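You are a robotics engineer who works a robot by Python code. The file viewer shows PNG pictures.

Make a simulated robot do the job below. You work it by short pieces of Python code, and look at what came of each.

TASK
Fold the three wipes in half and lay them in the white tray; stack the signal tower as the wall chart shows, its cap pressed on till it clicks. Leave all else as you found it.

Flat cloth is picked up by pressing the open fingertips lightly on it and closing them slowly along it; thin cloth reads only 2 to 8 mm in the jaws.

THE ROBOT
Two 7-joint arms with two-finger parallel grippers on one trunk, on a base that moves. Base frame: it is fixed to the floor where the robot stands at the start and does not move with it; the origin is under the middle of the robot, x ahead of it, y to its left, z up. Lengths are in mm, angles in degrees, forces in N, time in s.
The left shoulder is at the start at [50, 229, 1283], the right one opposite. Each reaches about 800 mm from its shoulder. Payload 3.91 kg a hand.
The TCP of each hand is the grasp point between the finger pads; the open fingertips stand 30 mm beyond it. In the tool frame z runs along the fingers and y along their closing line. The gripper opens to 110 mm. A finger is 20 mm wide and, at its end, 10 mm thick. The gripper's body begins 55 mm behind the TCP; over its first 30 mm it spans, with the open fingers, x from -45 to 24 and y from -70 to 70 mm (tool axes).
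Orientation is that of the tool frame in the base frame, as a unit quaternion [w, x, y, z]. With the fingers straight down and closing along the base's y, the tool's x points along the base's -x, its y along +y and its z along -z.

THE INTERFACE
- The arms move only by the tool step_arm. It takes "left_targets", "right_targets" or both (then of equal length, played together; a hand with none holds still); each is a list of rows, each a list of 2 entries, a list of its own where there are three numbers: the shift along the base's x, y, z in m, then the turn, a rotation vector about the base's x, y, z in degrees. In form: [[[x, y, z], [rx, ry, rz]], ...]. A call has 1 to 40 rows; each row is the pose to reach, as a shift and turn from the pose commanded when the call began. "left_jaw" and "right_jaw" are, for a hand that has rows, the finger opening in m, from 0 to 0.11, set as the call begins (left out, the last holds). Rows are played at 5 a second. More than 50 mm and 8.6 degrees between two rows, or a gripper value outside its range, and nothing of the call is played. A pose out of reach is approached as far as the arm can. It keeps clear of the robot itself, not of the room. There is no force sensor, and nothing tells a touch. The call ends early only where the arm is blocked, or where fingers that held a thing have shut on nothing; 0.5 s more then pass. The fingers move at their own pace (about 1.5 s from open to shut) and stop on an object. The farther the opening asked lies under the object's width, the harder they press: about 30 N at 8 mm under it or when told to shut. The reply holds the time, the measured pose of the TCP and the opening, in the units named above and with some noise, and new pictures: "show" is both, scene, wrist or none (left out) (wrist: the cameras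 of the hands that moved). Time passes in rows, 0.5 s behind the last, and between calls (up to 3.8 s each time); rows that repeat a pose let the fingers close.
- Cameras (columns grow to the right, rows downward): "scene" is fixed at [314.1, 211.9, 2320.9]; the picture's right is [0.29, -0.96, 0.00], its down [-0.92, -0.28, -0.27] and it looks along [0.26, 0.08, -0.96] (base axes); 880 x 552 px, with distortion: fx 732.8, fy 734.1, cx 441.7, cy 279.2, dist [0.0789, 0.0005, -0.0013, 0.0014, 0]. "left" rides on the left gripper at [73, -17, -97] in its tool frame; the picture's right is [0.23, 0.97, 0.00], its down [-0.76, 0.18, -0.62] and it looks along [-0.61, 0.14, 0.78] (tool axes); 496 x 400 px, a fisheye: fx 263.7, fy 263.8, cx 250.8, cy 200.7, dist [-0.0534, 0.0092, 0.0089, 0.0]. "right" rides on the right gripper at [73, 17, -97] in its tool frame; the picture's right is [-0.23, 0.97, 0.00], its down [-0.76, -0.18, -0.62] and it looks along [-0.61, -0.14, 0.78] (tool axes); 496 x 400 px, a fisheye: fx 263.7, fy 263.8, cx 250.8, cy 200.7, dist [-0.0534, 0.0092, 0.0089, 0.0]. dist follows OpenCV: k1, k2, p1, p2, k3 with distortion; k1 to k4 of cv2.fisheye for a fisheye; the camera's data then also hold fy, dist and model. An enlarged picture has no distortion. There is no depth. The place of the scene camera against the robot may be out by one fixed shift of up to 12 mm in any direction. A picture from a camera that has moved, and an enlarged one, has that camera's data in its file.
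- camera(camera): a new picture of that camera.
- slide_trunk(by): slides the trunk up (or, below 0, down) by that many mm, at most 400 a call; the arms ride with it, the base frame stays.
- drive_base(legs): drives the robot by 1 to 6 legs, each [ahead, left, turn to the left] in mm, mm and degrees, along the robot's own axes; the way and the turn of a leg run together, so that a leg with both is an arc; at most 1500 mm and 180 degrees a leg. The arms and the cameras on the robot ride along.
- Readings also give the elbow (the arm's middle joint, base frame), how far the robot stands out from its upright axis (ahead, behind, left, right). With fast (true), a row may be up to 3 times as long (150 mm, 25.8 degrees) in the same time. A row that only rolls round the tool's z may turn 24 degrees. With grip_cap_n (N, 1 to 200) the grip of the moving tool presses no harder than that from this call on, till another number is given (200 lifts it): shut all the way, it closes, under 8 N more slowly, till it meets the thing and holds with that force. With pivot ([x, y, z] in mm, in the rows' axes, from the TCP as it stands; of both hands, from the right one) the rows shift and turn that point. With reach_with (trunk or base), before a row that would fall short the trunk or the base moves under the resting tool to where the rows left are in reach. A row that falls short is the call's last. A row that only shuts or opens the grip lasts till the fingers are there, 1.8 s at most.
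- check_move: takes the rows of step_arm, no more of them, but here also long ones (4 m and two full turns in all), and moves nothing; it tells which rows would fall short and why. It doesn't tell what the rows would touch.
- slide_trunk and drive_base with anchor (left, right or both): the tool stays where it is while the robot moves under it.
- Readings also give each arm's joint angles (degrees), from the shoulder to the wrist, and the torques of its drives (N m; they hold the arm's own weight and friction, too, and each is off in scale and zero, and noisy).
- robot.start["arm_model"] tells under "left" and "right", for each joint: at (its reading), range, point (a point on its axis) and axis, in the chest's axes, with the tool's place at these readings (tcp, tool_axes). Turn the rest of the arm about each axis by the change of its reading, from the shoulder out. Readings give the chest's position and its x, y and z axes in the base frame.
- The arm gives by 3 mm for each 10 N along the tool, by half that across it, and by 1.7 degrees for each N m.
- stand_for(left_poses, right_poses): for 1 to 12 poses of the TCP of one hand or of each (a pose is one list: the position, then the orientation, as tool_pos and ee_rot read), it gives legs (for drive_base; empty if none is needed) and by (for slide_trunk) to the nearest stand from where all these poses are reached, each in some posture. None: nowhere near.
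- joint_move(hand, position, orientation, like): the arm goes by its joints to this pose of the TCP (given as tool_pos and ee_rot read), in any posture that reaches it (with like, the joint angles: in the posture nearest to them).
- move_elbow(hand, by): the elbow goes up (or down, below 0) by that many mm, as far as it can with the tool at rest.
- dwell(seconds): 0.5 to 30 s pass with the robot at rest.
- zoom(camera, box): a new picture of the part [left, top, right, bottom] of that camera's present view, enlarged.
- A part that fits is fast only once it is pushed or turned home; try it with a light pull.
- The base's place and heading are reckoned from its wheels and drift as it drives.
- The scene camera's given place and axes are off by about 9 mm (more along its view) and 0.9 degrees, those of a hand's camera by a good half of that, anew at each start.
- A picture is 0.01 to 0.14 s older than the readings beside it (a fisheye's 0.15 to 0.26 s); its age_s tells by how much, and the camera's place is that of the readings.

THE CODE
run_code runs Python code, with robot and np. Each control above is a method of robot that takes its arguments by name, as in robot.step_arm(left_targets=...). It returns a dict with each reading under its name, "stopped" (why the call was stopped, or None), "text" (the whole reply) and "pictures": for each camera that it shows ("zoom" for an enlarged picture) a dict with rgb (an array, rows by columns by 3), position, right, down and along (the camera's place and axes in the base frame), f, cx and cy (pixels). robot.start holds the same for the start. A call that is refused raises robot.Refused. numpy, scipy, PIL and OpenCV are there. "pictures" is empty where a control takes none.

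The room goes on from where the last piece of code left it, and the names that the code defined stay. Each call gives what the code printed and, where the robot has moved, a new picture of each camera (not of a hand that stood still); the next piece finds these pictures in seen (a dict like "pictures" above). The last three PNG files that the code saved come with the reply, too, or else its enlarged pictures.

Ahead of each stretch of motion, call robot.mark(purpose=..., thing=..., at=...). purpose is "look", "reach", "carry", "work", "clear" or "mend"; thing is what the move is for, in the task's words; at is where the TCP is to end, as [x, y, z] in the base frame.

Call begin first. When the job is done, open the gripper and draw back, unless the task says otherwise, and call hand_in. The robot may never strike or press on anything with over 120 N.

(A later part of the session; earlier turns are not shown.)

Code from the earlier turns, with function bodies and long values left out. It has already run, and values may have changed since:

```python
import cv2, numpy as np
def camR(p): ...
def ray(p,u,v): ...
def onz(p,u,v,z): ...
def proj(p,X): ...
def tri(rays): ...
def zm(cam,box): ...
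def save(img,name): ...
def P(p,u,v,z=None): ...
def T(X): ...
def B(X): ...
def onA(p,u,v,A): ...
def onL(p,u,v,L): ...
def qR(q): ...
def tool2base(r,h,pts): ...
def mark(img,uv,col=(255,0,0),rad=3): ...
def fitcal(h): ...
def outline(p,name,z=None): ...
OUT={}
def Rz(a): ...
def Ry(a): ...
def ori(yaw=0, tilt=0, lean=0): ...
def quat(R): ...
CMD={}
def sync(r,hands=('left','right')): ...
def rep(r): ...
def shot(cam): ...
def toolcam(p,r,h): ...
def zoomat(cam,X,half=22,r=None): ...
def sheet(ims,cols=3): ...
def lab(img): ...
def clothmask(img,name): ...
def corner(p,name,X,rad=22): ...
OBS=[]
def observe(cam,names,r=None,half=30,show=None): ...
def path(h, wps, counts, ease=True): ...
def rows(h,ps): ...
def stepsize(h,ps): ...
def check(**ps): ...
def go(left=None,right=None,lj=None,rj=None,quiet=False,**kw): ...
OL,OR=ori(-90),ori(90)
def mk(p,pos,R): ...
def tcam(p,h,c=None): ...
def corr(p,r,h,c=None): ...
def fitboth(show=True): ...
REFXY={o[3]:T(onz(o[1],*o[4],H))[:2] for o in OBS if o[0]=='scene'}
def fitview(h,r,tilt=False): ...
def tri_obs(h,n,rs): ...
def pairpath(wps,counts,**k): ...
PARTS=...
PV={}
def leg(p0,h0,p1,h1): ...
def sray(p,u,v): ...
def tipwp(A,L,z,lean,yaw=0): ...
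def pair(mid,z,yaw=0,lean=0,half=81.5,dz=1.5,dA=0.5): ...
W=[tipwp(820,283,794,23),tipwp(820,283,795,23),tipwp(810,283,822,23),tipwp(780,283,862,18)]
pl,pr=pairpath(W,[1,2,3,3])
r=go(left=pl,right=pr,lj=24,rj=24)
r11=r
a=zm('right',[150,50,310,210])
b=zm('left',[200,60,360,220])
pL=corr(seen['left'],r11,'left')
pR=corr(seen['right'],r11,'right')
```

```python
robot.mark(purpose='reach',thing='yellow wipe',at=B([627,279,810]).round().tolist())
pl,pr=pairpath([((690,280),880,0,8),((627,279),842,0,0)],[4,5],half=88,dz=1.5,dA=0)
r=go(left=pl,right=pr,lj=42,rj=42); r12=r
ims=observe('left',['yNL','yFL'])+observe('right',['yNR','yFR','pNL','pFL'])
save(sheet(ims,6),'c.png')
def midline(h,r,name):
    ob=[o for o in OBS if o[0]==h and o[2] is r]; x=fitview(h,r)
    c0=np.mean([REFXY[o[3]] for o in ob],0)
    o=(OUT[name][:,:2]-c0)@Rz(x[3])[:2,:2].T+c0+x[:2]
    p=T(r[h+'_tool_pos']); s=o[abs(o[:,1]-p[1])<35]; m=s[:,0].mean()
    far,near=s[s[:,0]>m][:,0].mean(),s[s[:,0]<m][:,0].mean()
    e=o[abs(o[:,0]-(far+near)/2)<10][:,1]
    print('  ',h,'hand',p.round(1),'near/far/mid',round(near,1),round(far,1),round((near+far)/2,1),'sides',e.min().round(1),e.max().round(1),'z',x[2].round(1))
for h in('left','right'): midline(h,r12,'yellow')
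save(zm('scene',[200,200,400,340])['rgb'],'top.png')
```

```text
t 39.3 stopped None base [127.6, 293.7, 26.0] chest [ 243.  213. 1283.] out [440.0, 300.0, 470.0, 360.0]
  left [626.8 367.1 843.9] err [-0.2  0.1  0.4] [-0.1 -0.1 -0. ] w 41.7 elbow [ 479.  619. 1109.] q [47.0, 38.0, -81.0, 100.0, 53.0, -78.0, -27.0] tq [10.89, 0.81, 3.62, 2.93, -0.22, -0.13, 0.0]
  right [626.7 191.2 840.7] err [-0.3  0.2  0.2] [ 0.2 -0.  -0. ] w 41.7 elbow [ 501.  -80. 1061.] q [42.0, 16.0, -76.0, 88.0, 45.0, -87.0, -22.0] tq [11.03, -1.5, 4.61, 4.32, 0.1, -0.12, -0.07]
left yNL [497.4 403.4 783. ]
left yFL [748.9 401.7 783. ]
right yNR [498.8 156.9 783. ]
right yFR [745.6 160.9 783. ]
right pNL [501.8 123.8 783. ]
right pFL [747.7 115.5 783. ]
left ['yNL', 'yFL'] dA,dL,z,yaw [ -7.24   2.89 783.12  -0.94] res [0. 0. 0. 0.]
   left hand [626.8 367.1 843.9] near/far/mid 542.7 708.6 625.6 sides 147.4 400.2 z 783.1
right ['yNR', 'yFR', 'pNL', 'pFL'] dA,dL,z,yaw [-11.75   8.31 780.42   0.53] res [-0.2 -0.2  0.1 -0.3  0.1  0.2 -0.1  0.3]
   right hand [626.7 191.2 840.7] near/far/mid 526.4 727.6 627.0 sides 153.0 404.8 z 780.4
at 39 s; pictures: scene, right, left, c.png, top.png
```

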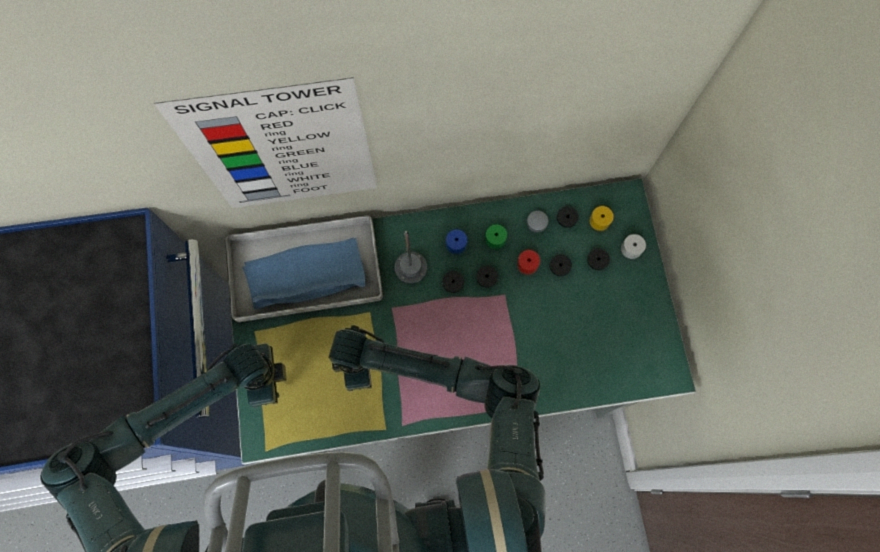

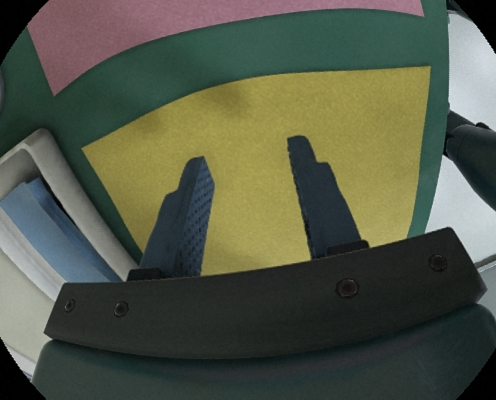

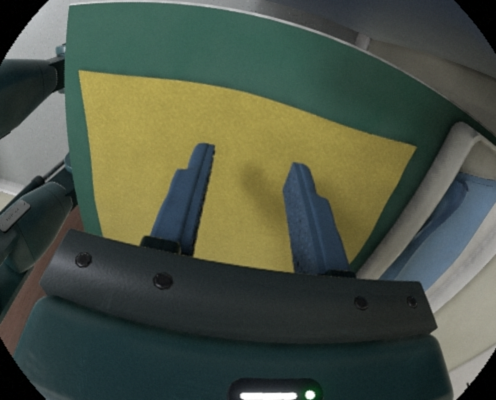

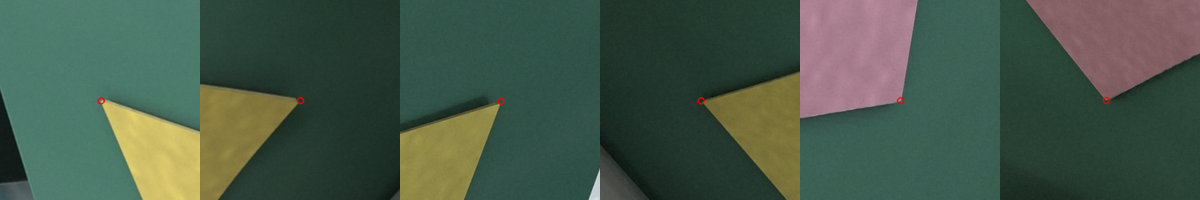

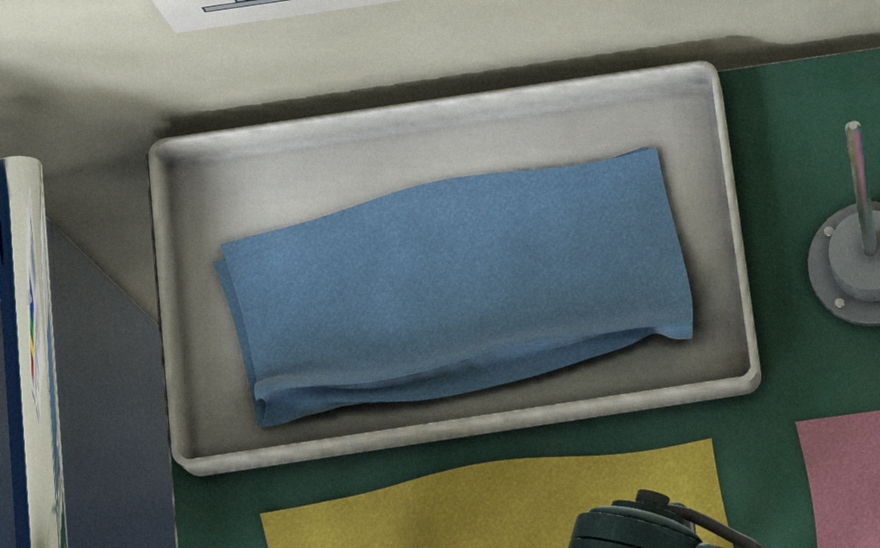

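```python
pl=path('left',[((627.5,367,820),OL),((627.5,367,809.7),OL)],[2,3]); pr=path('right',[((624.5,191,818),OR),((624.5,191,807.6),OR)],[2,3])
r=go(left=pl,right=pr); r13=r
ez=[T(np.array(r[h+'_tool_pos'])-CMD[h][0])[2] for h in('left','right')]
if min(ez)>1.0 and max(ez)<3.5:
    robot.mark(purpose='work',thing='yellow wipe',at=B([626,279,810]).round().tolist())
    r=go(left=pl[-1:]*16,right=pr[-1:]*16,lj=0,rj=0,grip_cap_n=7.5); r14=r
```

```text
t 40.4 stopped None base [127.6, 293.6, 26.0] chest [ 242.  213. 1283.] out [440.0, 300.0, 460.0, 360.0]
  left [627.2 367.6 812.2] err [-0.3  0.6  2.5] [-0.1 -0.1  0.1] w 41.7 elbow [ 476.  609. 1097.] q [44.0, 36.0, -82.0, 94.0, 51.0, -74.0, -29.0] tq [8.55, 0.82, 2.31, 1.96, -0.27, 0.26, -0.04]
  right [624.4 191.3 810.2] err [-0.1  0.3  2.6] [ 0.2 -0.   0.1] w 41.7 elbow [ 494.  -75. 1053.] q [40.0, 15.0, -77.0, 84.0, 43.0, -82.0, -24.0] tq [8.95, -1.81, 3.53, 3.03, 0.14, 0.27, -0.08]
t 46.8 stopped None base [127.6, 293.7, 26.0] chest [ 242.  213. 1283.] out [440.0, 300.0, 460.0, 360.0]
  left [627.7 366.4 812. ] err [ 0.2 -0.6  2.3] [ 0.2 -0.3  0.2] w 2.4 elbow [ 477.  609. 1096.] q [44.0, 36.0, -82.0, 94.0, 51.0, -74.0, -28.0] tq [8.92, 1.3, 2.55, 2.02, -0.16, 0.12, -0.04]
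  right [625.4 191.5 810.3] err [0.9 0.5 2.7] [-0.  -0.2  0.2] w 2.4 elbow [ 495.  -74. 1053.] q [40.0, 15.0, -77.0, 83.0, 43.0, -82.0, -24.0] tq [8.1, -0.88, 3.01, 2.9, 0.09, -0.05, -0.11]
at 47 s; pictures: scene, right, left
```

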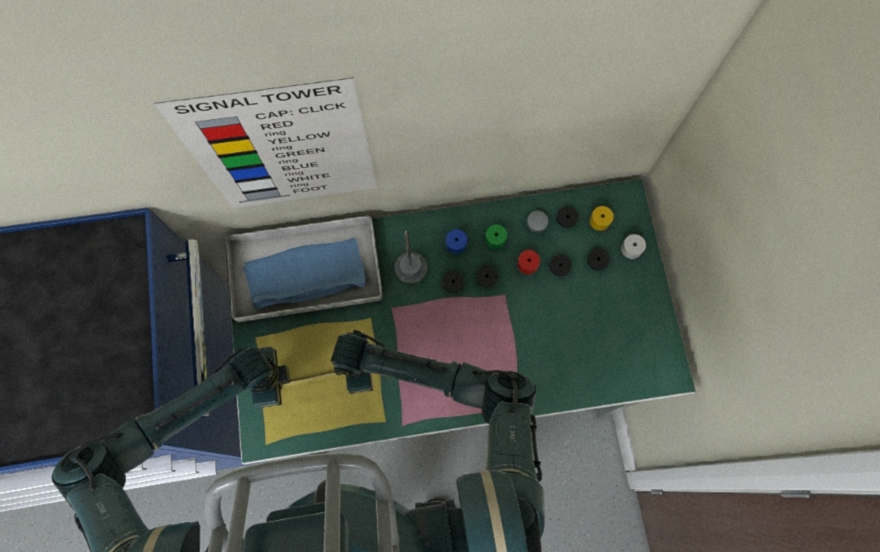

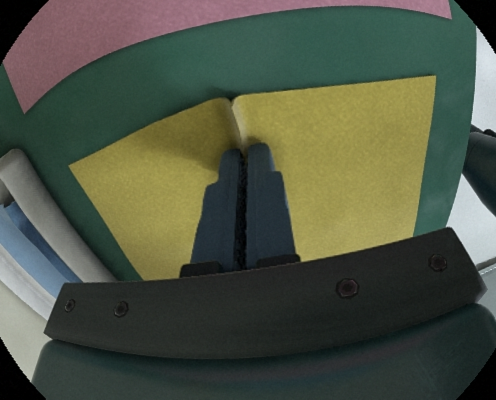

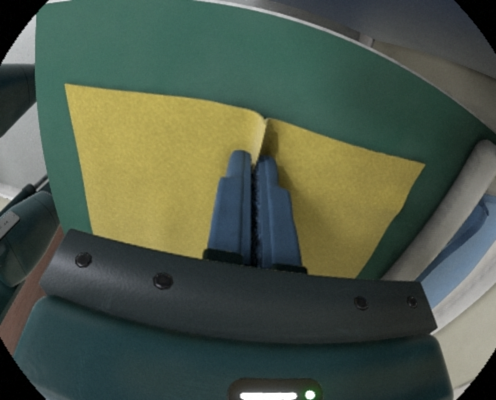

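```python
robot.mark(purpose='work',thing='yellow wipe',at=B([902,283,945]).round().tolist())
W=[((626,279),860,0,0),((628,279),925,0,0),tipwp(665,280,945,4),tipwp(760,282,950,15),tipwp(865,283,948,30),tipwp(922,283,922,38)]
pl,pr=pairpath(W,[4,4,3,4,4,5],half=88,dz=1.0,dA=-0.5)
check(left=pl,right=pr)
r=go(left=pl,right=pr,grip_cap_n=20); r15=r
a=zm('right',[200,20,370,190]); b=zm('left',[140,20,310,190]); save(np.hstack([a['rgb'],b['rgb']]),'hang.png')
```

```text
{'left': (np.float64(27.5), np.float64(3.8)), 'right': (np.float64(27.5), np.float64(3.8))}
every row is in reach
t 52.0 stopped None base [127.6, 293.7, 26.0] chest [ 243.  213. 1283.] out [690.0, 300.0, 410.0, 300.0]
  left [903.6 370.3 946.6] err [-0.4 -0.7 -0. ] [ 0.2 -0.1 -0.3] w 2.4 elbow [ 550.  549. 1148.] q [61.0, 23.0, -75.0, 66.0, 36.0, -55.0, -38.0] tq [15.72, 1.85, 3.88, 1.47, -0.88, -0.03, 0.02]
  right [903.2 195.8 945.5] err [0.2 0.8 0.9] [0.3 0.2 0.3] w 2.2 elbow [ 569.   -9. 1139.] q [61.0, 2.0, -73.0, 51.0, 27.0, -59.0, -33.0] tq [14.7, -0.89, 3.84, 2.44, -0.65, -0.13, -0.02]
at 53 s; pictures: scene, right, left, hang.png
```

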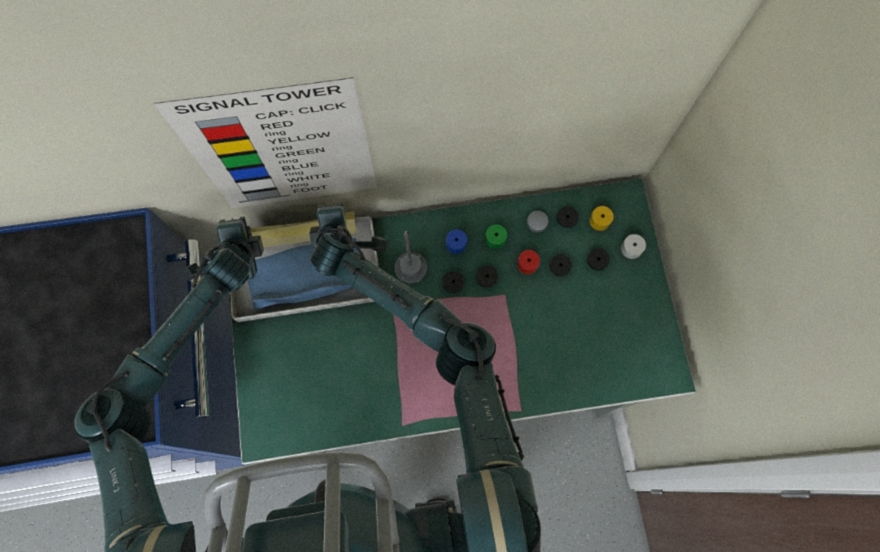

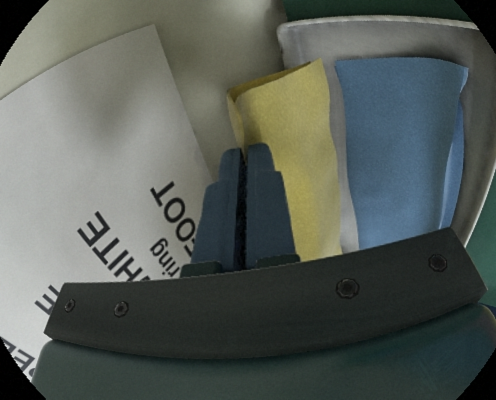

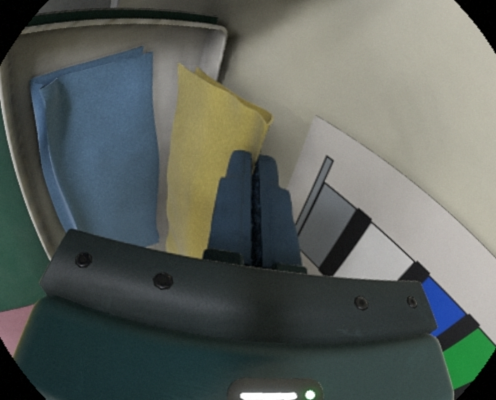

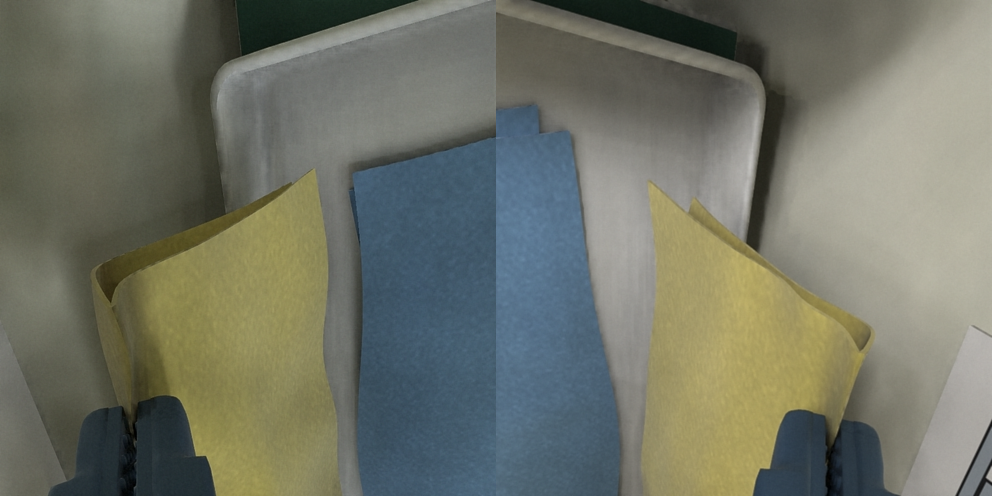

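```python
robot.mark(purpose='carry',thing='yellow wipe',at=B([812,283,830]).round().tolist())
W=[tipwp(927,283,905,38),tipwp(937,283,891,38),tipwp(916,283,876,36),tipwp(882,283,849,32),tipwp(848,283,820,28),tipwp(824,283,803,26)]
pl,pr=pairpath(W,[2,2,3,3,3,4],half=88,dz=1.0,dA=-0.5)
r=go(left=pl,right=pr); r16=r
save(zm('scene',[170,190,430,340])['rgb'],'top.png')
```

```text
t 56.9 stopped None base [127.6, 293.7, 26.0] chest [ 243.  213. 1284.] out [600.0, 300.0, 410.0, 310.0]
  left [811.2 370.5 830.8] err [-0.1 -0.5 -0.2] [-0.3  0.  -0.2] w 2.2 elbow [ 517.  559. 1105.] q [51.0, 26.0, -79.0, 69.0, 37.0, -55.0, -35.0] tq [14.66, 1.88, 3.7, 0.7, -0.62, -0.37, -0.1]
  right [810.  195.2 828.8] err [-0.3  0.2 -0.2] [ 0.2 -0.2  0.3] w 2.2 elbow [ 536.  -20. 1088.] q [50.0, 5.0, -77.0, 56.0, 28.0, -60.0, -30.0] tq [13.08, -0.11, 4.41, 2.02, -0.39, -0.2, -0.11]
at 57 s; pictures: scene, right, left, top.png
```

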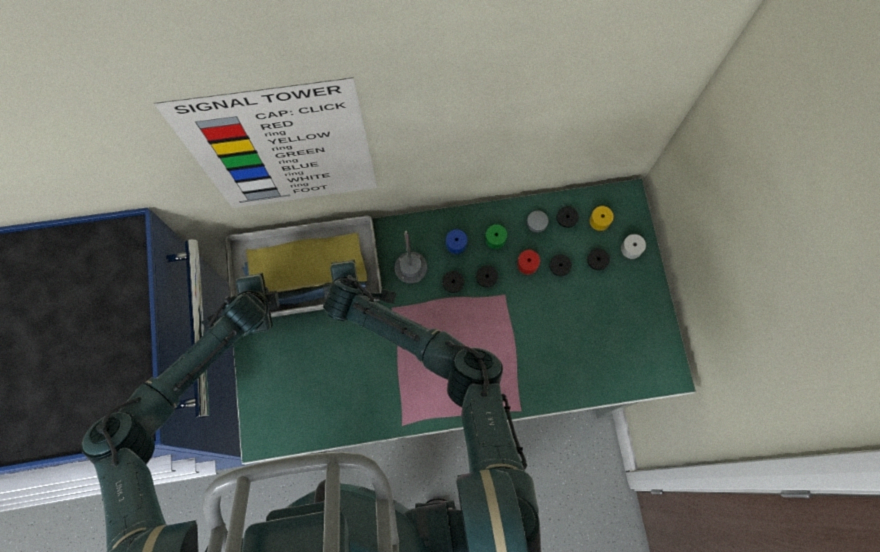

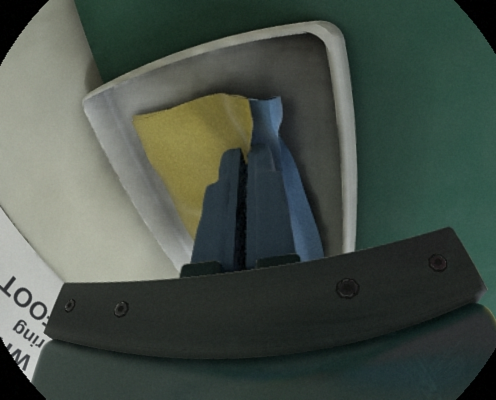

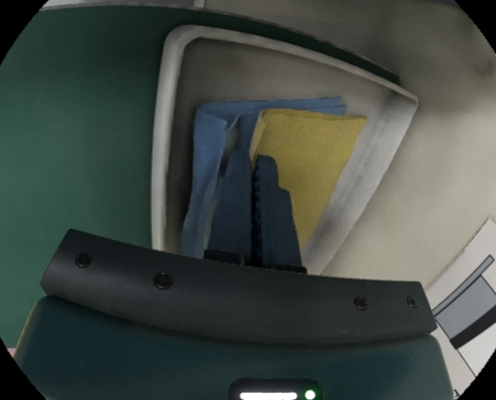

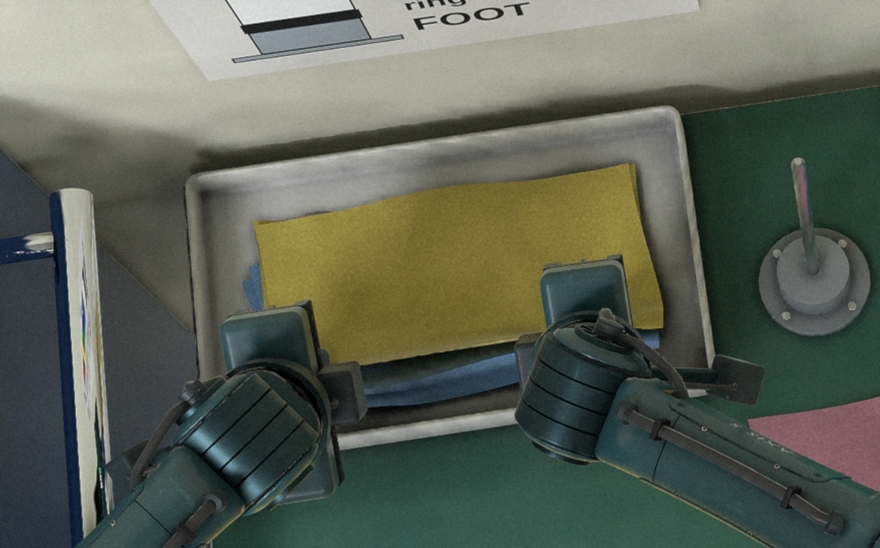

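```python
robot.mark(purpose='clear',thing='yellow wipe',at=B([785,283,875]).round().tolist())
W=[tipwp(824,283,803,26),tipwp(823,283,804,26),tipwp(811,283,826,26),tipwp(795,283,850,22)]
pl,pr=pairpath(W,[1,2,2,2],half=88,dz=1.0,dA=-0.5)
r=go(left=pl,right=pr,lj=24,rj=24,quiet=True)
robot.mark(purpose='reach',thing='pink wipe',at=B([626,-9,810]).round().tolist())
W=[((715,250),888,0,12),((645,110),875,-1.5,3),((626,-9),842,-2.5,0)]
pl,pr=pairpath(W,[3,5,6],half=88,dz=1.0,dA=-1)
check(left=pl,right=pr)
r=go(left=pl,right=pr,lj=42,rj=42); r17=r
ims=observe('left',['pNL','pFL'])+observe('right',['pNR','pFR'])
save(sheet(ims,6),'c.png')
for h in('left','right'): fitview(h,r17)
save(zm('scene',[200,200,400,340])['rgb'],'top.png')
```

```text
{'left': (np.float64(35.5), np.float64(3.3)), 'right': (np.float64(35.9), np.float64(3.3))}
every row is in reach
t 62.5 stopped None base [127.6, 293.6, 26.0] chest [ 243.  213. 1283.] out [450.0, 300.0, 300.0, 560.0]
  left [630.6  79.4 842.9] err [-0.3  0.5 -0.1] [-0.  -0.2  0. ] w 42.2 elbow [ 518.  352. 1090.] q [49.0, -14.0, -83.0, 57.0, 47.0, -82.0, -22.0] tq [12.06, -6.65, 2.8, 3.21, -0.06, 0.03, -0.06]
  right [620.9 -97.6 841.1] err [-0.3 -0.7  0.1] [ 0.3 -0.2  0. ] w 42.2 elbow [ 402. -271. 1143.] q [35.0, 59.0, -67.0, 101.0, 58.0, -70.0, -46.0] tq [8.02, 5.76, 5.19, 2.64, -0.05, -0.14, -0.01]
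left pNL [505.2 119.3 783. ]
left pFL [754.9 105.2 783. ]
right pNR [ 497.8 -129.6  783. ]
right pFR [ 740.9 -137.2  783. ]
left ['pNL', 'pFL'] dA,dL,z,yaw [ -6.5    1.11 782.74  -0.74] res [-0.  0.  0.  0.]
right ['pNR', 'pFR'] dA,dL,z,yaw [ -8.18   3.89 778.47   0.71] res [ 0.  0. -0.  0.]
at 63 s; pictures: scene, right, left, c.png, top.png
```

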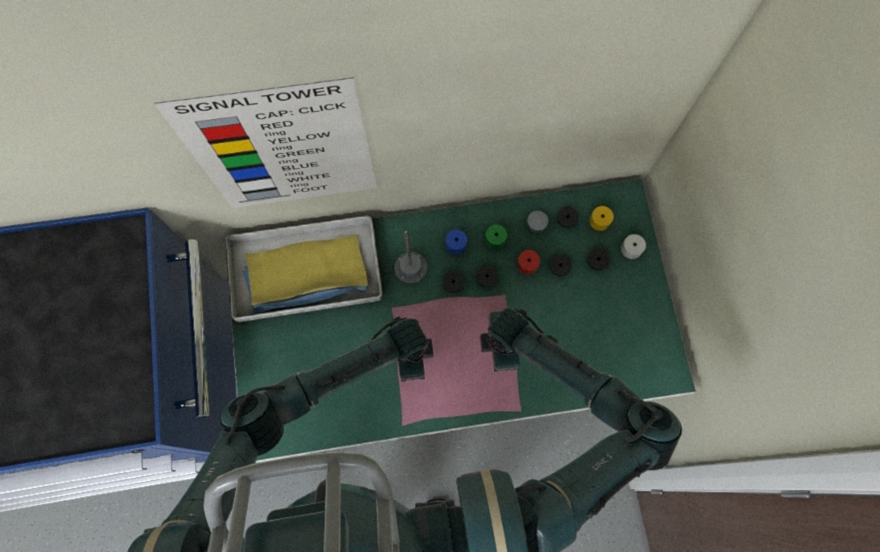

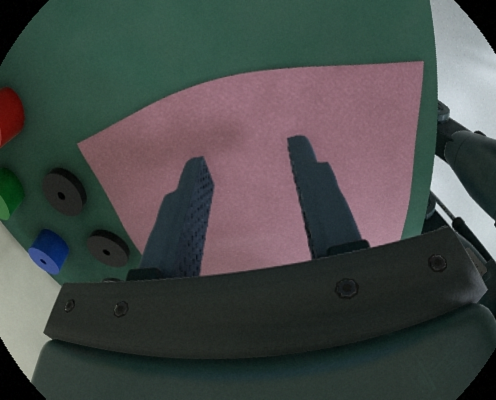

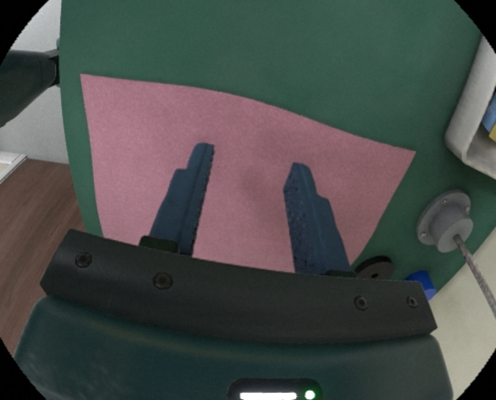

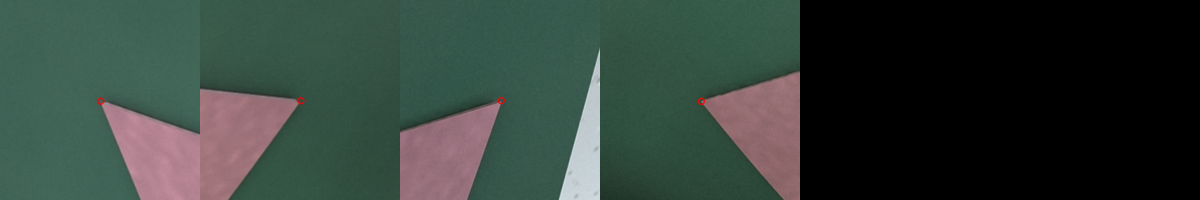

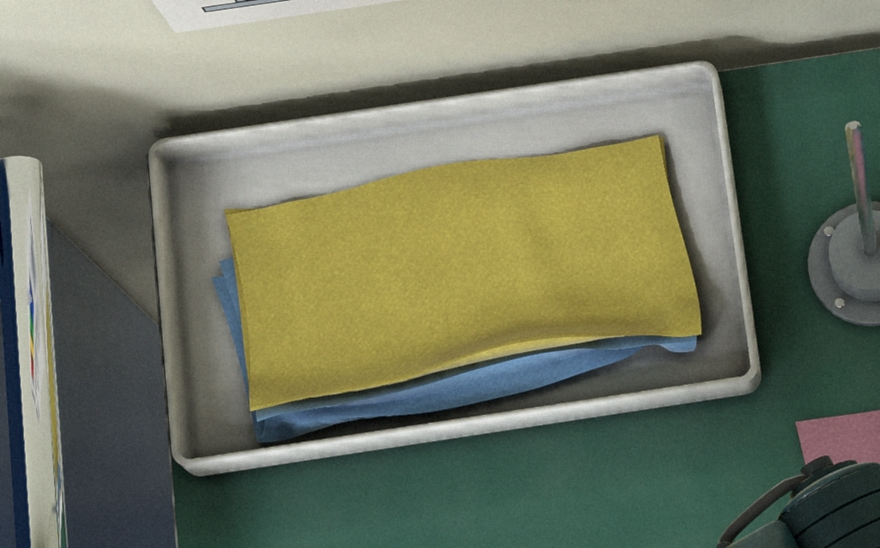

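```python
PV['left','foot',17]=(zm('left',[405,180,485,260]),r17)
for n in('r1','r2','blue'): PV['right',n,17]=(zoomat('right',(*PARTS[n],790),30),r17)
OL2,OR2=CMD['left'][1],CMD['right'][1]
pl=path('left',[((632.5,78,820),OL2),((632.5,78,809.5),OL2)],[2,3]); pr=path('right',[((622.8,-98,817),OR2),((622.8,-98,805.9),OR2)],[2,3])
r=go(left=pl,right=pr); r18=r
ez=[T(np.array(r[h+'_tool_pos'])-CMD[h][0])[2] for h in('left','right')]
if min(ez)>1.0 and max(ez)<3.5:
    robot.mark(purpose='work',thing='pink wipe',at=B([628,-10,810]).round().tolist())
    r=go(left=pl[-1:]*15,right=pr[-1:]*15,lj=0,rj=0,grip_cap_n=7.5); r19=r
```

```text
t 63.8 stopped None base [127.6, 293.7, 26.0] chest [ 242.  214. 1283.] out [450.0, 300.0, 300.0, 540.0]
  left [632.3  78.  812.6] err [-0.2 -0.   3.1] [ 0.  -0.3  0. ] w 42.3 elbow [ 507.  338. 1085.] q [47.0, -16.0, -84.0, 48.0, 46.0, -76.0, -25.0] tq [9.03, -5.55, 1.05, 1.96, -0.19, 0.36, -0.05]
  right [623.  -97.9 808.4] err [0.2 0.1 2.5] [ 0.1 -0.2  0.2] w 42.2 elbow [ 405. -261. 1128.] q [33.0, 56.0, -68.0, 94.0, 56.0, -66.0, -47.0] tq [7.03, 5.13, 3.97, 1.99, 0.14, -0.04, -0.07]
t 70.1 stopped None base [127.6, 293.7, 26.0] chest [ 243.  213. 1283.] out [450.0, 300.0, 300.0, 540.0]
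  left [632.8  76.7 812.6] err [ 0.3 -1.3  3.1] [-0.1 -0.1  0. ] w 2.4 elbow [ 507.  337. 1085.] q [47.0, -16.0, -83.0, 48.0, 46.0, -76.0, -26.0] tq [8.45, -4.89, 0.74, 1.72, 0.06, -0.29, 0.01]
  right [622.6 -97.4 808.2] err [-0.2  0.6  2.3] [0.2 0.1 0.3] w 2.4 elbow [ 407. -260. 1127.] q [33.0, 56.0, -68.0, 94.0, 57.0, -67.0, -48.0] tq [7.35, 6.85, 4.17, 1.09, -0.43, 0.03, -0.03]
at 70 s; pictures: scene, right, left, 238_zoom.png, 240_zoom.png, 242_zoom.png
```

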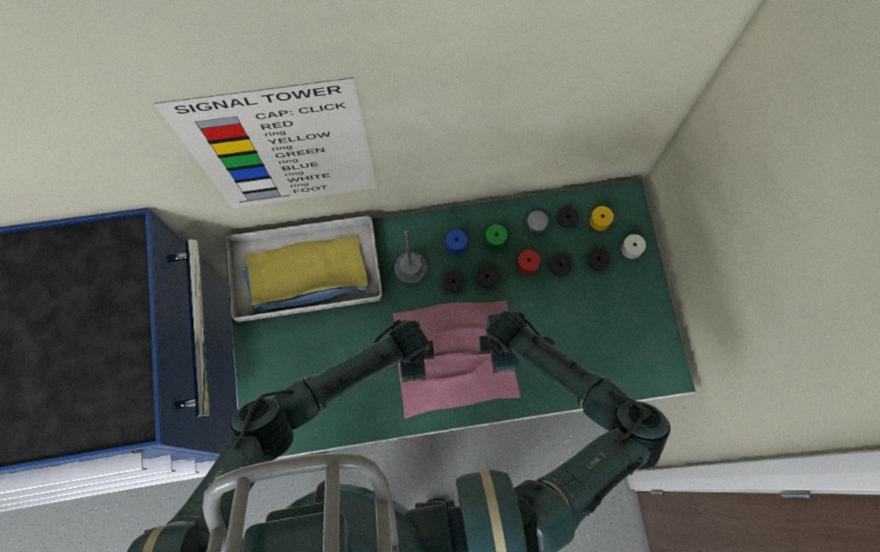

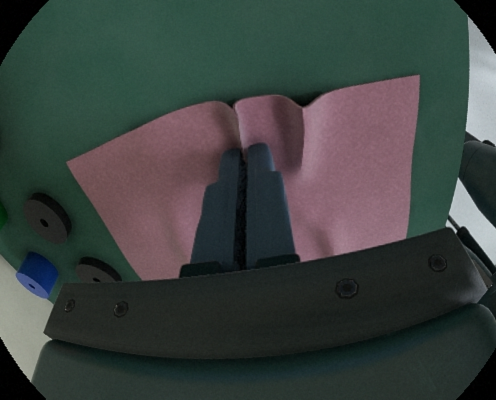

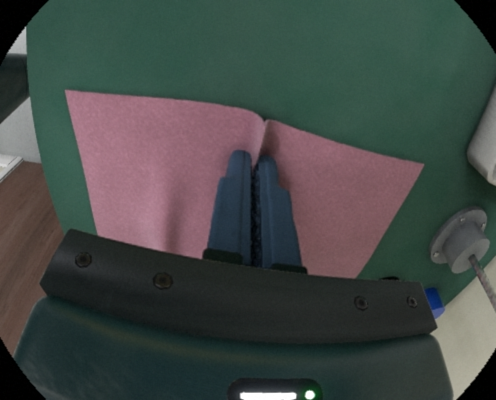

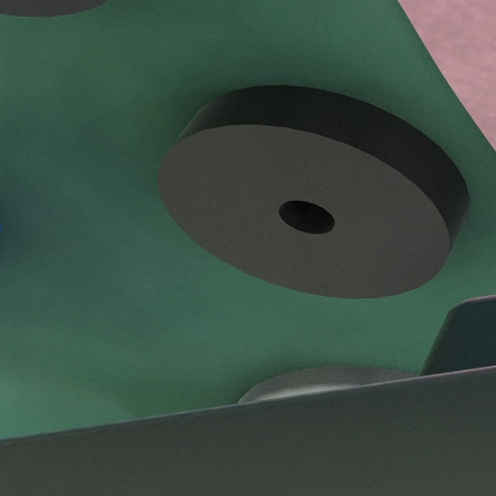

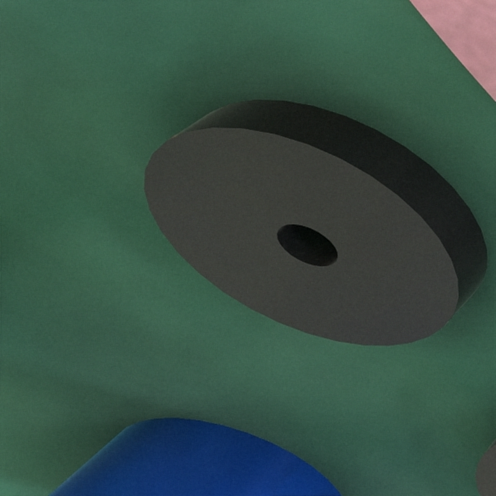

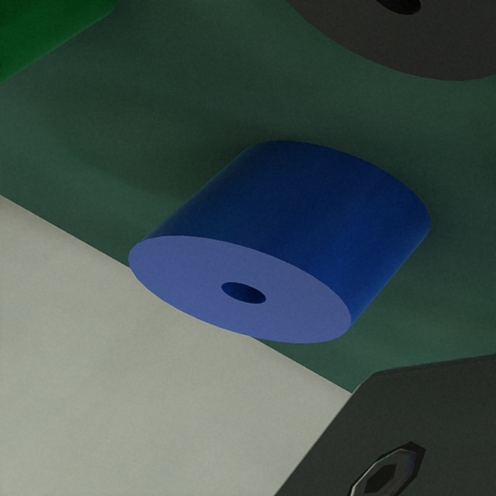

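```python
robot.mark(purpose='work',thing='pink wipe',at=B([902,283,950]).round().tolist())
W=[((627.6,-10),860,-2.5,0),((628,-6),925,-2.5,0),tipwp(635,70,945,1,-2),tipwp(665,210,952,4,-0.5),tipwp(750,278,955,14),tipwp(862,283,952,30),tipwp(922,283,926,38)]
pl,pr=pairpath(W,[4,4,4,5,4,4,5],half=88,dz=1.3,dA=-0.7)
check(left=pl,right=pr)
r=go(left=pl,right=pr,grip_cap_n=20); r20=r
a=zm('right',[200,20,370,190]); b=zm('left',[140,20,310,190]); save(np.hstack([a['rgb'],b['rgb']]),'hang.png')
```

```text
{'left': (np.float64(31.5), np.float64(4.0)), 'right': (np.float64(31.6), np.float64(4.0))}
every row is in reach
t 76.7 stopped None base [127.6, 293.6, 26.0] chest [ 243.  213. 1282.] out [690.0, 300.0, 400.0, 300.0]
  left [904.2 369.9 951.9] err [-0.  -1.1  1. ] [-0.2  0.2 -0.2] w 2.2 elbow [ 545.  546. 1136.] q [59.0, 23.0, -69.0, 66.0, 33.0, -57.0, -42.0] tq [15.85, 1.85, 4.06, 1.23, -0.89, -0.01, -0.01]
  right [902.6 195.7 949.4] err [-0.2  0.7  1.1] [0.2 0.1 0.4] w 2.2 elbow [ 573.  -13. 1145.] q [63.0, 3.0, -75.0, 52.0, 29.0, -59.0, -32.0] tq [14.72, 0.04, 4.32, 1.58, -0.67, -0.07, -0.07]
at 77 s; pictures: scene, right, left, hang.png
```

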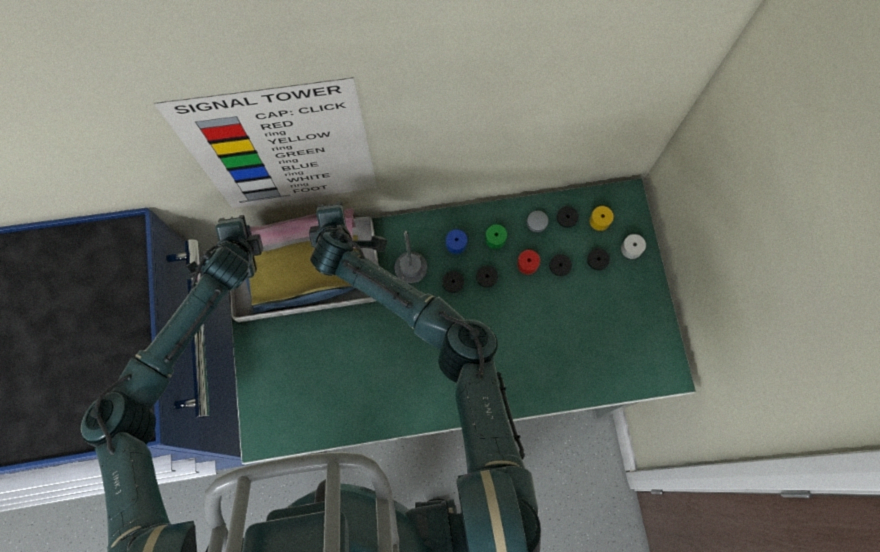

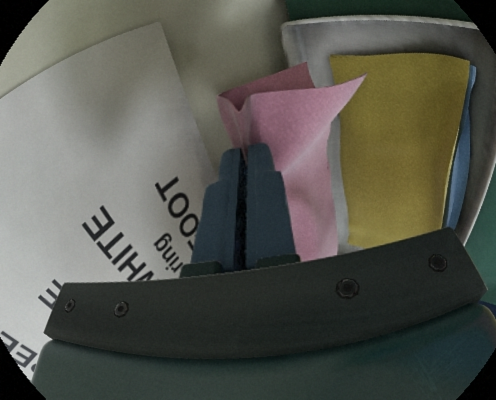

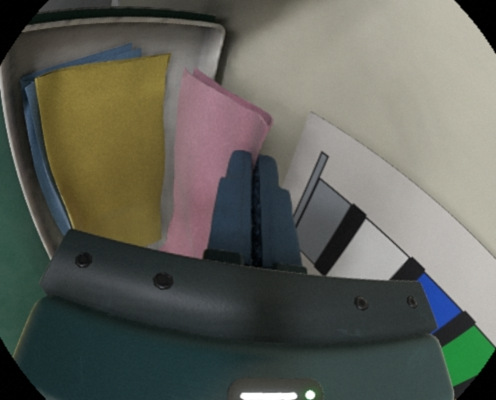

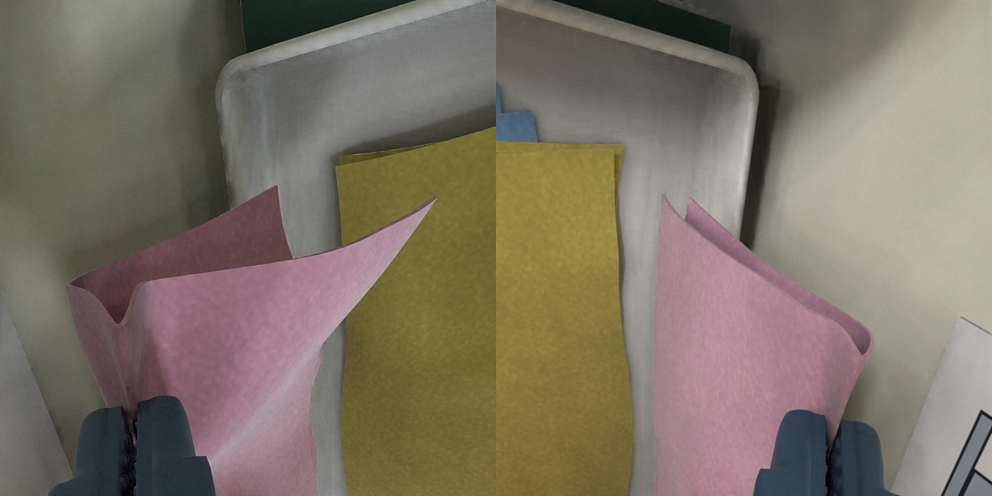

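```python
a=zm('right',[200,20,400,220]); t=zm('scene',[220,180,400,300]); save(t['rgb'],'top.png'); save(cv2.resize(a['rgb'],None,fx=1.6,fy=1.6,interpolation=cv2.INTER_CUBIC),'hang.png')
pR=corr(shot('right'),r20,'right'); pL=corr(shot('left'),r20,'left')
tipR=T(tool2base(r20,'right',(0,0,30))[0]); print(tipR)
for z in (815,822,830,840):
    x=T(onz(pR,367,74,z)); y=T(onz(pR,307,63,z))
    print(z,'near corner',x.round(),np.linalg.norm(x-tipR).round(),'far corner',y.round(),np.linalg.norm(y-tipR).round(),'edge',T(onz(pR,328,140,z)).round(),T(onz(pR,337,240,z)).round(),'left',T(onz(pL,184,69,z)).round(),T(onz(pL,196,70,z)).round())
print('yellow',[T(onz(pR,*x,788)).round() for x in((330,56),(469,62))],[T(onz(pL,*x,790)).round() for x in((169,54),(36,80))])
```

```text
[921.02 195.89 925.72]
815 near corner [887. 176. 815.] 118.0 far corner [937. 168. 815.] 115.0 edge [927. 240. 815.] [922. 375. 815.] left [928. 399. 815.] [940. 398. 815.]
822 near corner [885. 174. 822.] 112.0 far corner [934. 167. 822.] 109.0 edge [924. 236. 822.] [919. 366. 822.] left [925. 400. 822.] [936. 399. 822.]
830 near corner [883. 172. 830.] 106.0 far corner [929. 165. 830.] 101.0 edge [920. 232. 830.] [915. 356. 830.] left [921. 402. 830.] [932. 401. 830.]
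840 near corner [880. 169. 840.] 99.0 far corner [924. 163. 840.] 92.0 edge [915. 226. 840.] [911. 343. 840.] left [916. 404. 840.] [927. 404. 840.]
yellow [array([927., 167., 788.]), array([805., 159., 788.])] [array([922., 408., 790.]), array([803., 397., 790.])]
at 77 s; pictures: top.png, hang.png
```

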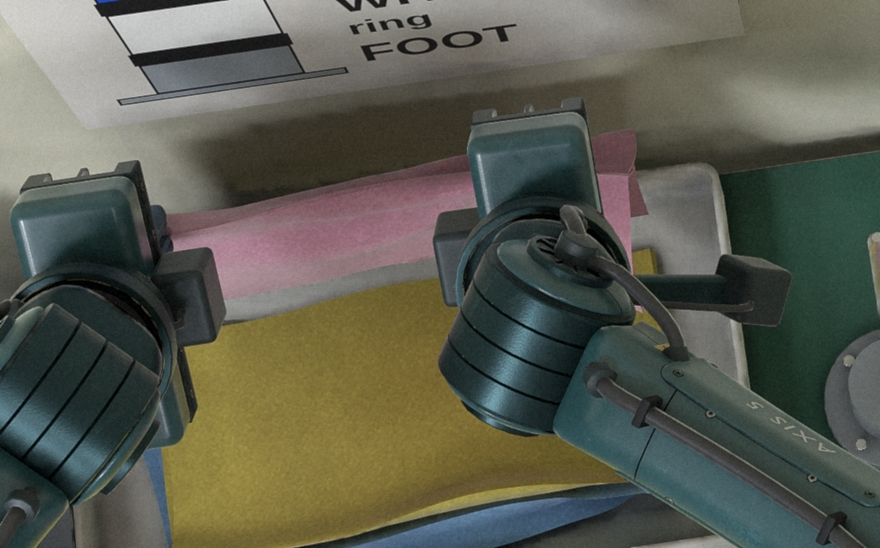

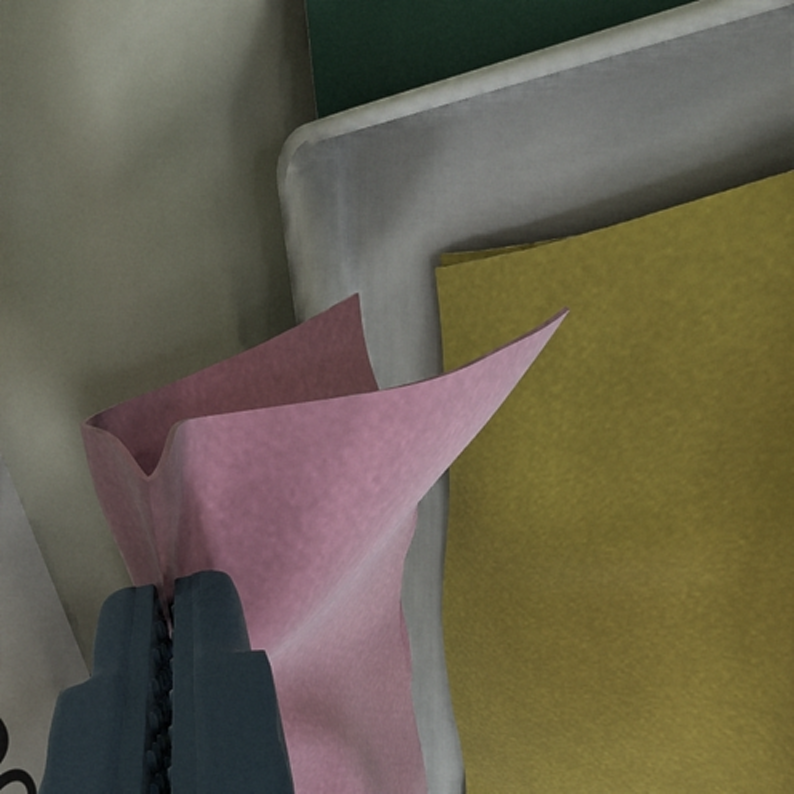

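```python
def two(W,counts,Lm=283,half=88,dz=1.0):
    pl=[];pr=[]
    for Al,Ar,z,lean in W:
        s,c=30*np.sin(np.radians(lean)),30*np.cos(np.radians(lean)); y=np.degrees(np.arctan2(Ar-Al,2*half))
        l,r_=pair(((Al+Ar)/2-s,Lm),z+c,y,lean,half=half,dz=dz,dA=0); pl.append(l);pr.append(r_)
    return path('left',pl,counts),path('right',pr,counts)
robot.mark(purpose='carry',thing='pink wipe',at=B([806,283,834]).round().tolist())
W=[(926,930,912,40),(937,948,899,42),(936,946,892,42),(915,918,882,39),(886,884,859,35)]
pl,pr=two(W,[2,2,1,3,3]); check(left=pl,right=pr)
r=go(left=pl,right=pr); r21=r
a=zm('right',[130,20,330,220]); b=zm('left',[170,20,370,220]); save(np.hstack([cv2.resize(x['rgb'],None,fx=1.4,fy=1.4,interpolation=cv2.INTER_CUBIC) for x in(a,b)]),'lay.png')
```

```text
{'left': (np.float64(13.4), np.float64(1.5)), 'right': (np.float64(14.4), np.float64(1.5))}
every row is in reach
t 79.4 stopped None base [127.6, 293.6, 26.0] chest [ 243.  213. 1283.] out [650.0, 300.0, 410.0, 300.0]
  left [868.3 370.2 885.2] err [-0.5 -0.8  0.6] [-0.1 -0.3 -0.1] w 2.2 elbow [ 527.  549. 1111.] q [52.0, 24.0, -72.0, 67.0, 30.0, -53.0, -38.0] tq [15.09, 3.09, 3.87, 1.38, -0.84, -0.16, -0.05]
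  right [866.7 196.  882.7] err [-0.1  1.   0.1] [ 0.4 -0.3  0.2] w 2.2 elbow [ 557.  -14. 1117.] q [57.0, 4.0, -79.0, 52.0, 26.0, -56.0, -27.0] tq [14.35, 0.04, 4.41, 1.31, -0.57, -0.42, -0.11]
at 80 s; pictures: scene, right, left, lay.png
```

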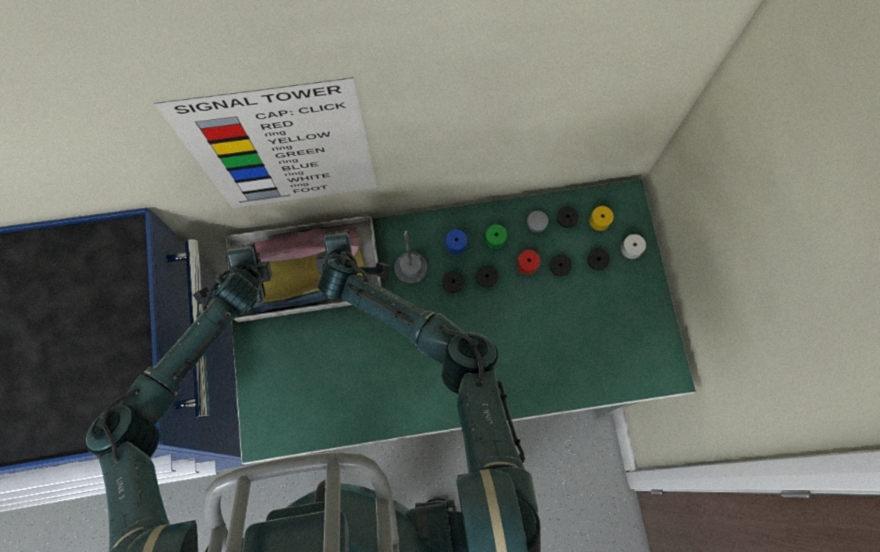

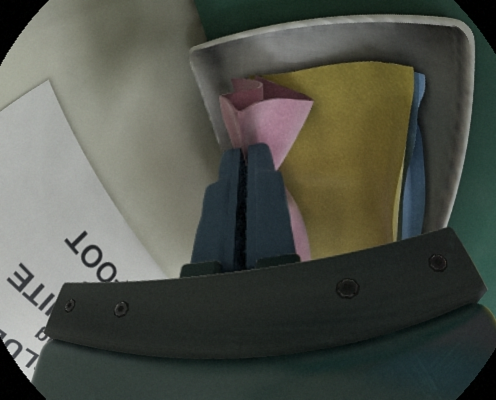

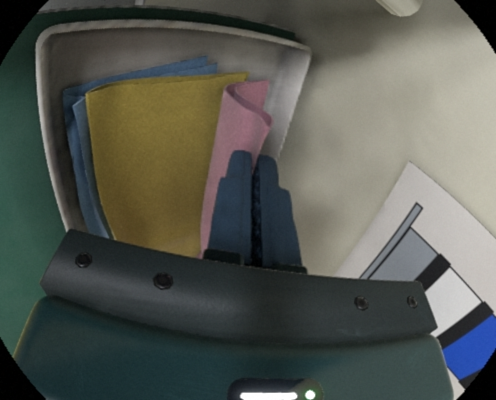

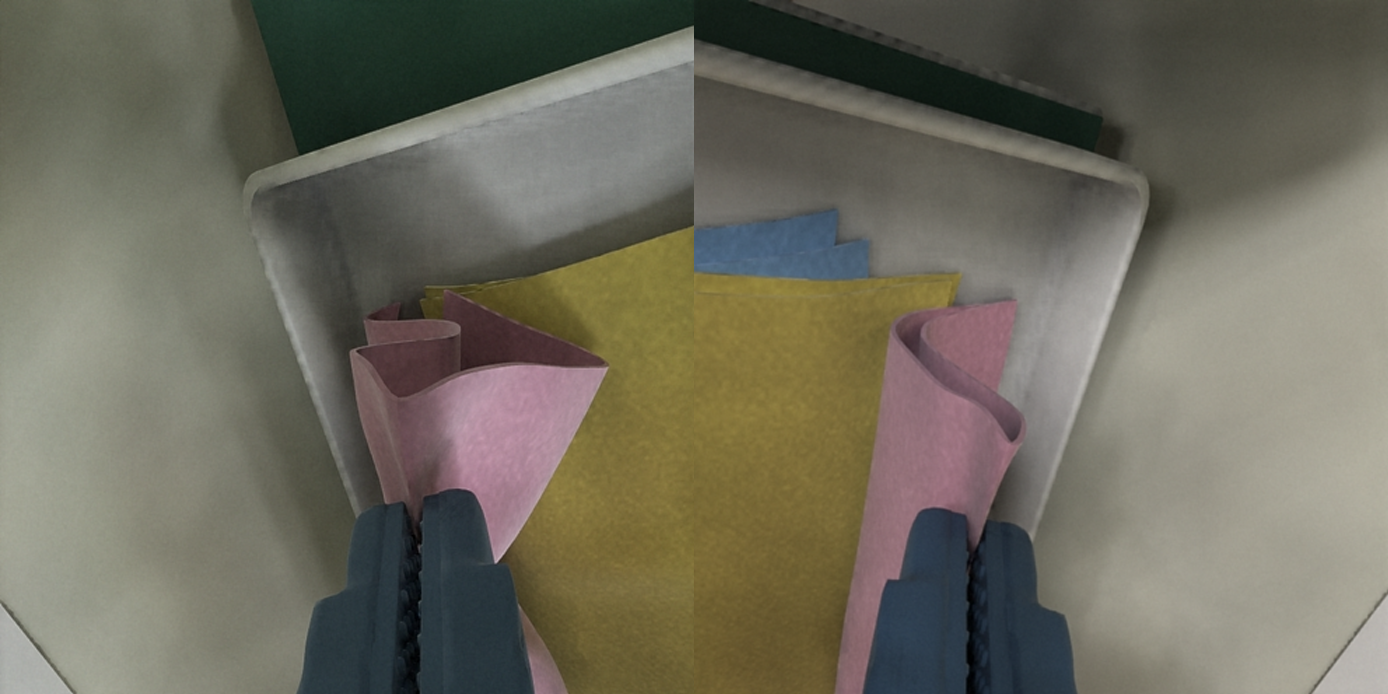

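```python
W=[(852,848,835,31),(828,822,815,28),(820,814,808,27)]
pl,pr=two(W,[3,3,2])
r=go(left=pl,right=pr); r22=r
a=zm('right',[100,30,300,230]); b=zm('left',[200,30,400,230]); save(np.hstack([cv2.resize(x['rgb'],None,fx=1.4,fy=1.4,interpolation=cv2.INTER_CUBIC) for x in(a,b)]),'lay.png')
save(zm('scene',[200,200,400,340])['rgb'],'top.png')
```

```text
t 82.2 stopped None base [127.6, 293.7, 26.0] chest [ 243.  213. 1283.] out [590.0, 300.0, 420.0, 320.0]
  left [806.1 370.3 836. ] err [-0.3 -0.6  0.3] [-0.1  0.   0. ] w 2.2 elbow [ 504.  564. 1093.] q [47.0, 26.0, -73.0, 73.0, 33.0, -57.0, -38.0] tq [13.74, 2.66, 3.91, 1.9, -0.7, -0.16, -0.05]
  right [800.2 196.2 834.3] err [-0.2  1.1  0.6] [ 0.4 -0.3  0.1] w 2.2 elbow [ 537.  -30. 1089.] q [51.0, 6.0, -79.0, 60.0, 27.0, -62.0, -23.0] tq [13.04, 0.12, 4.24, 2.18, -0.46, -0.42, -0.06]
at 82 s; pictures: scene, right, left, lay.png, top.png
```

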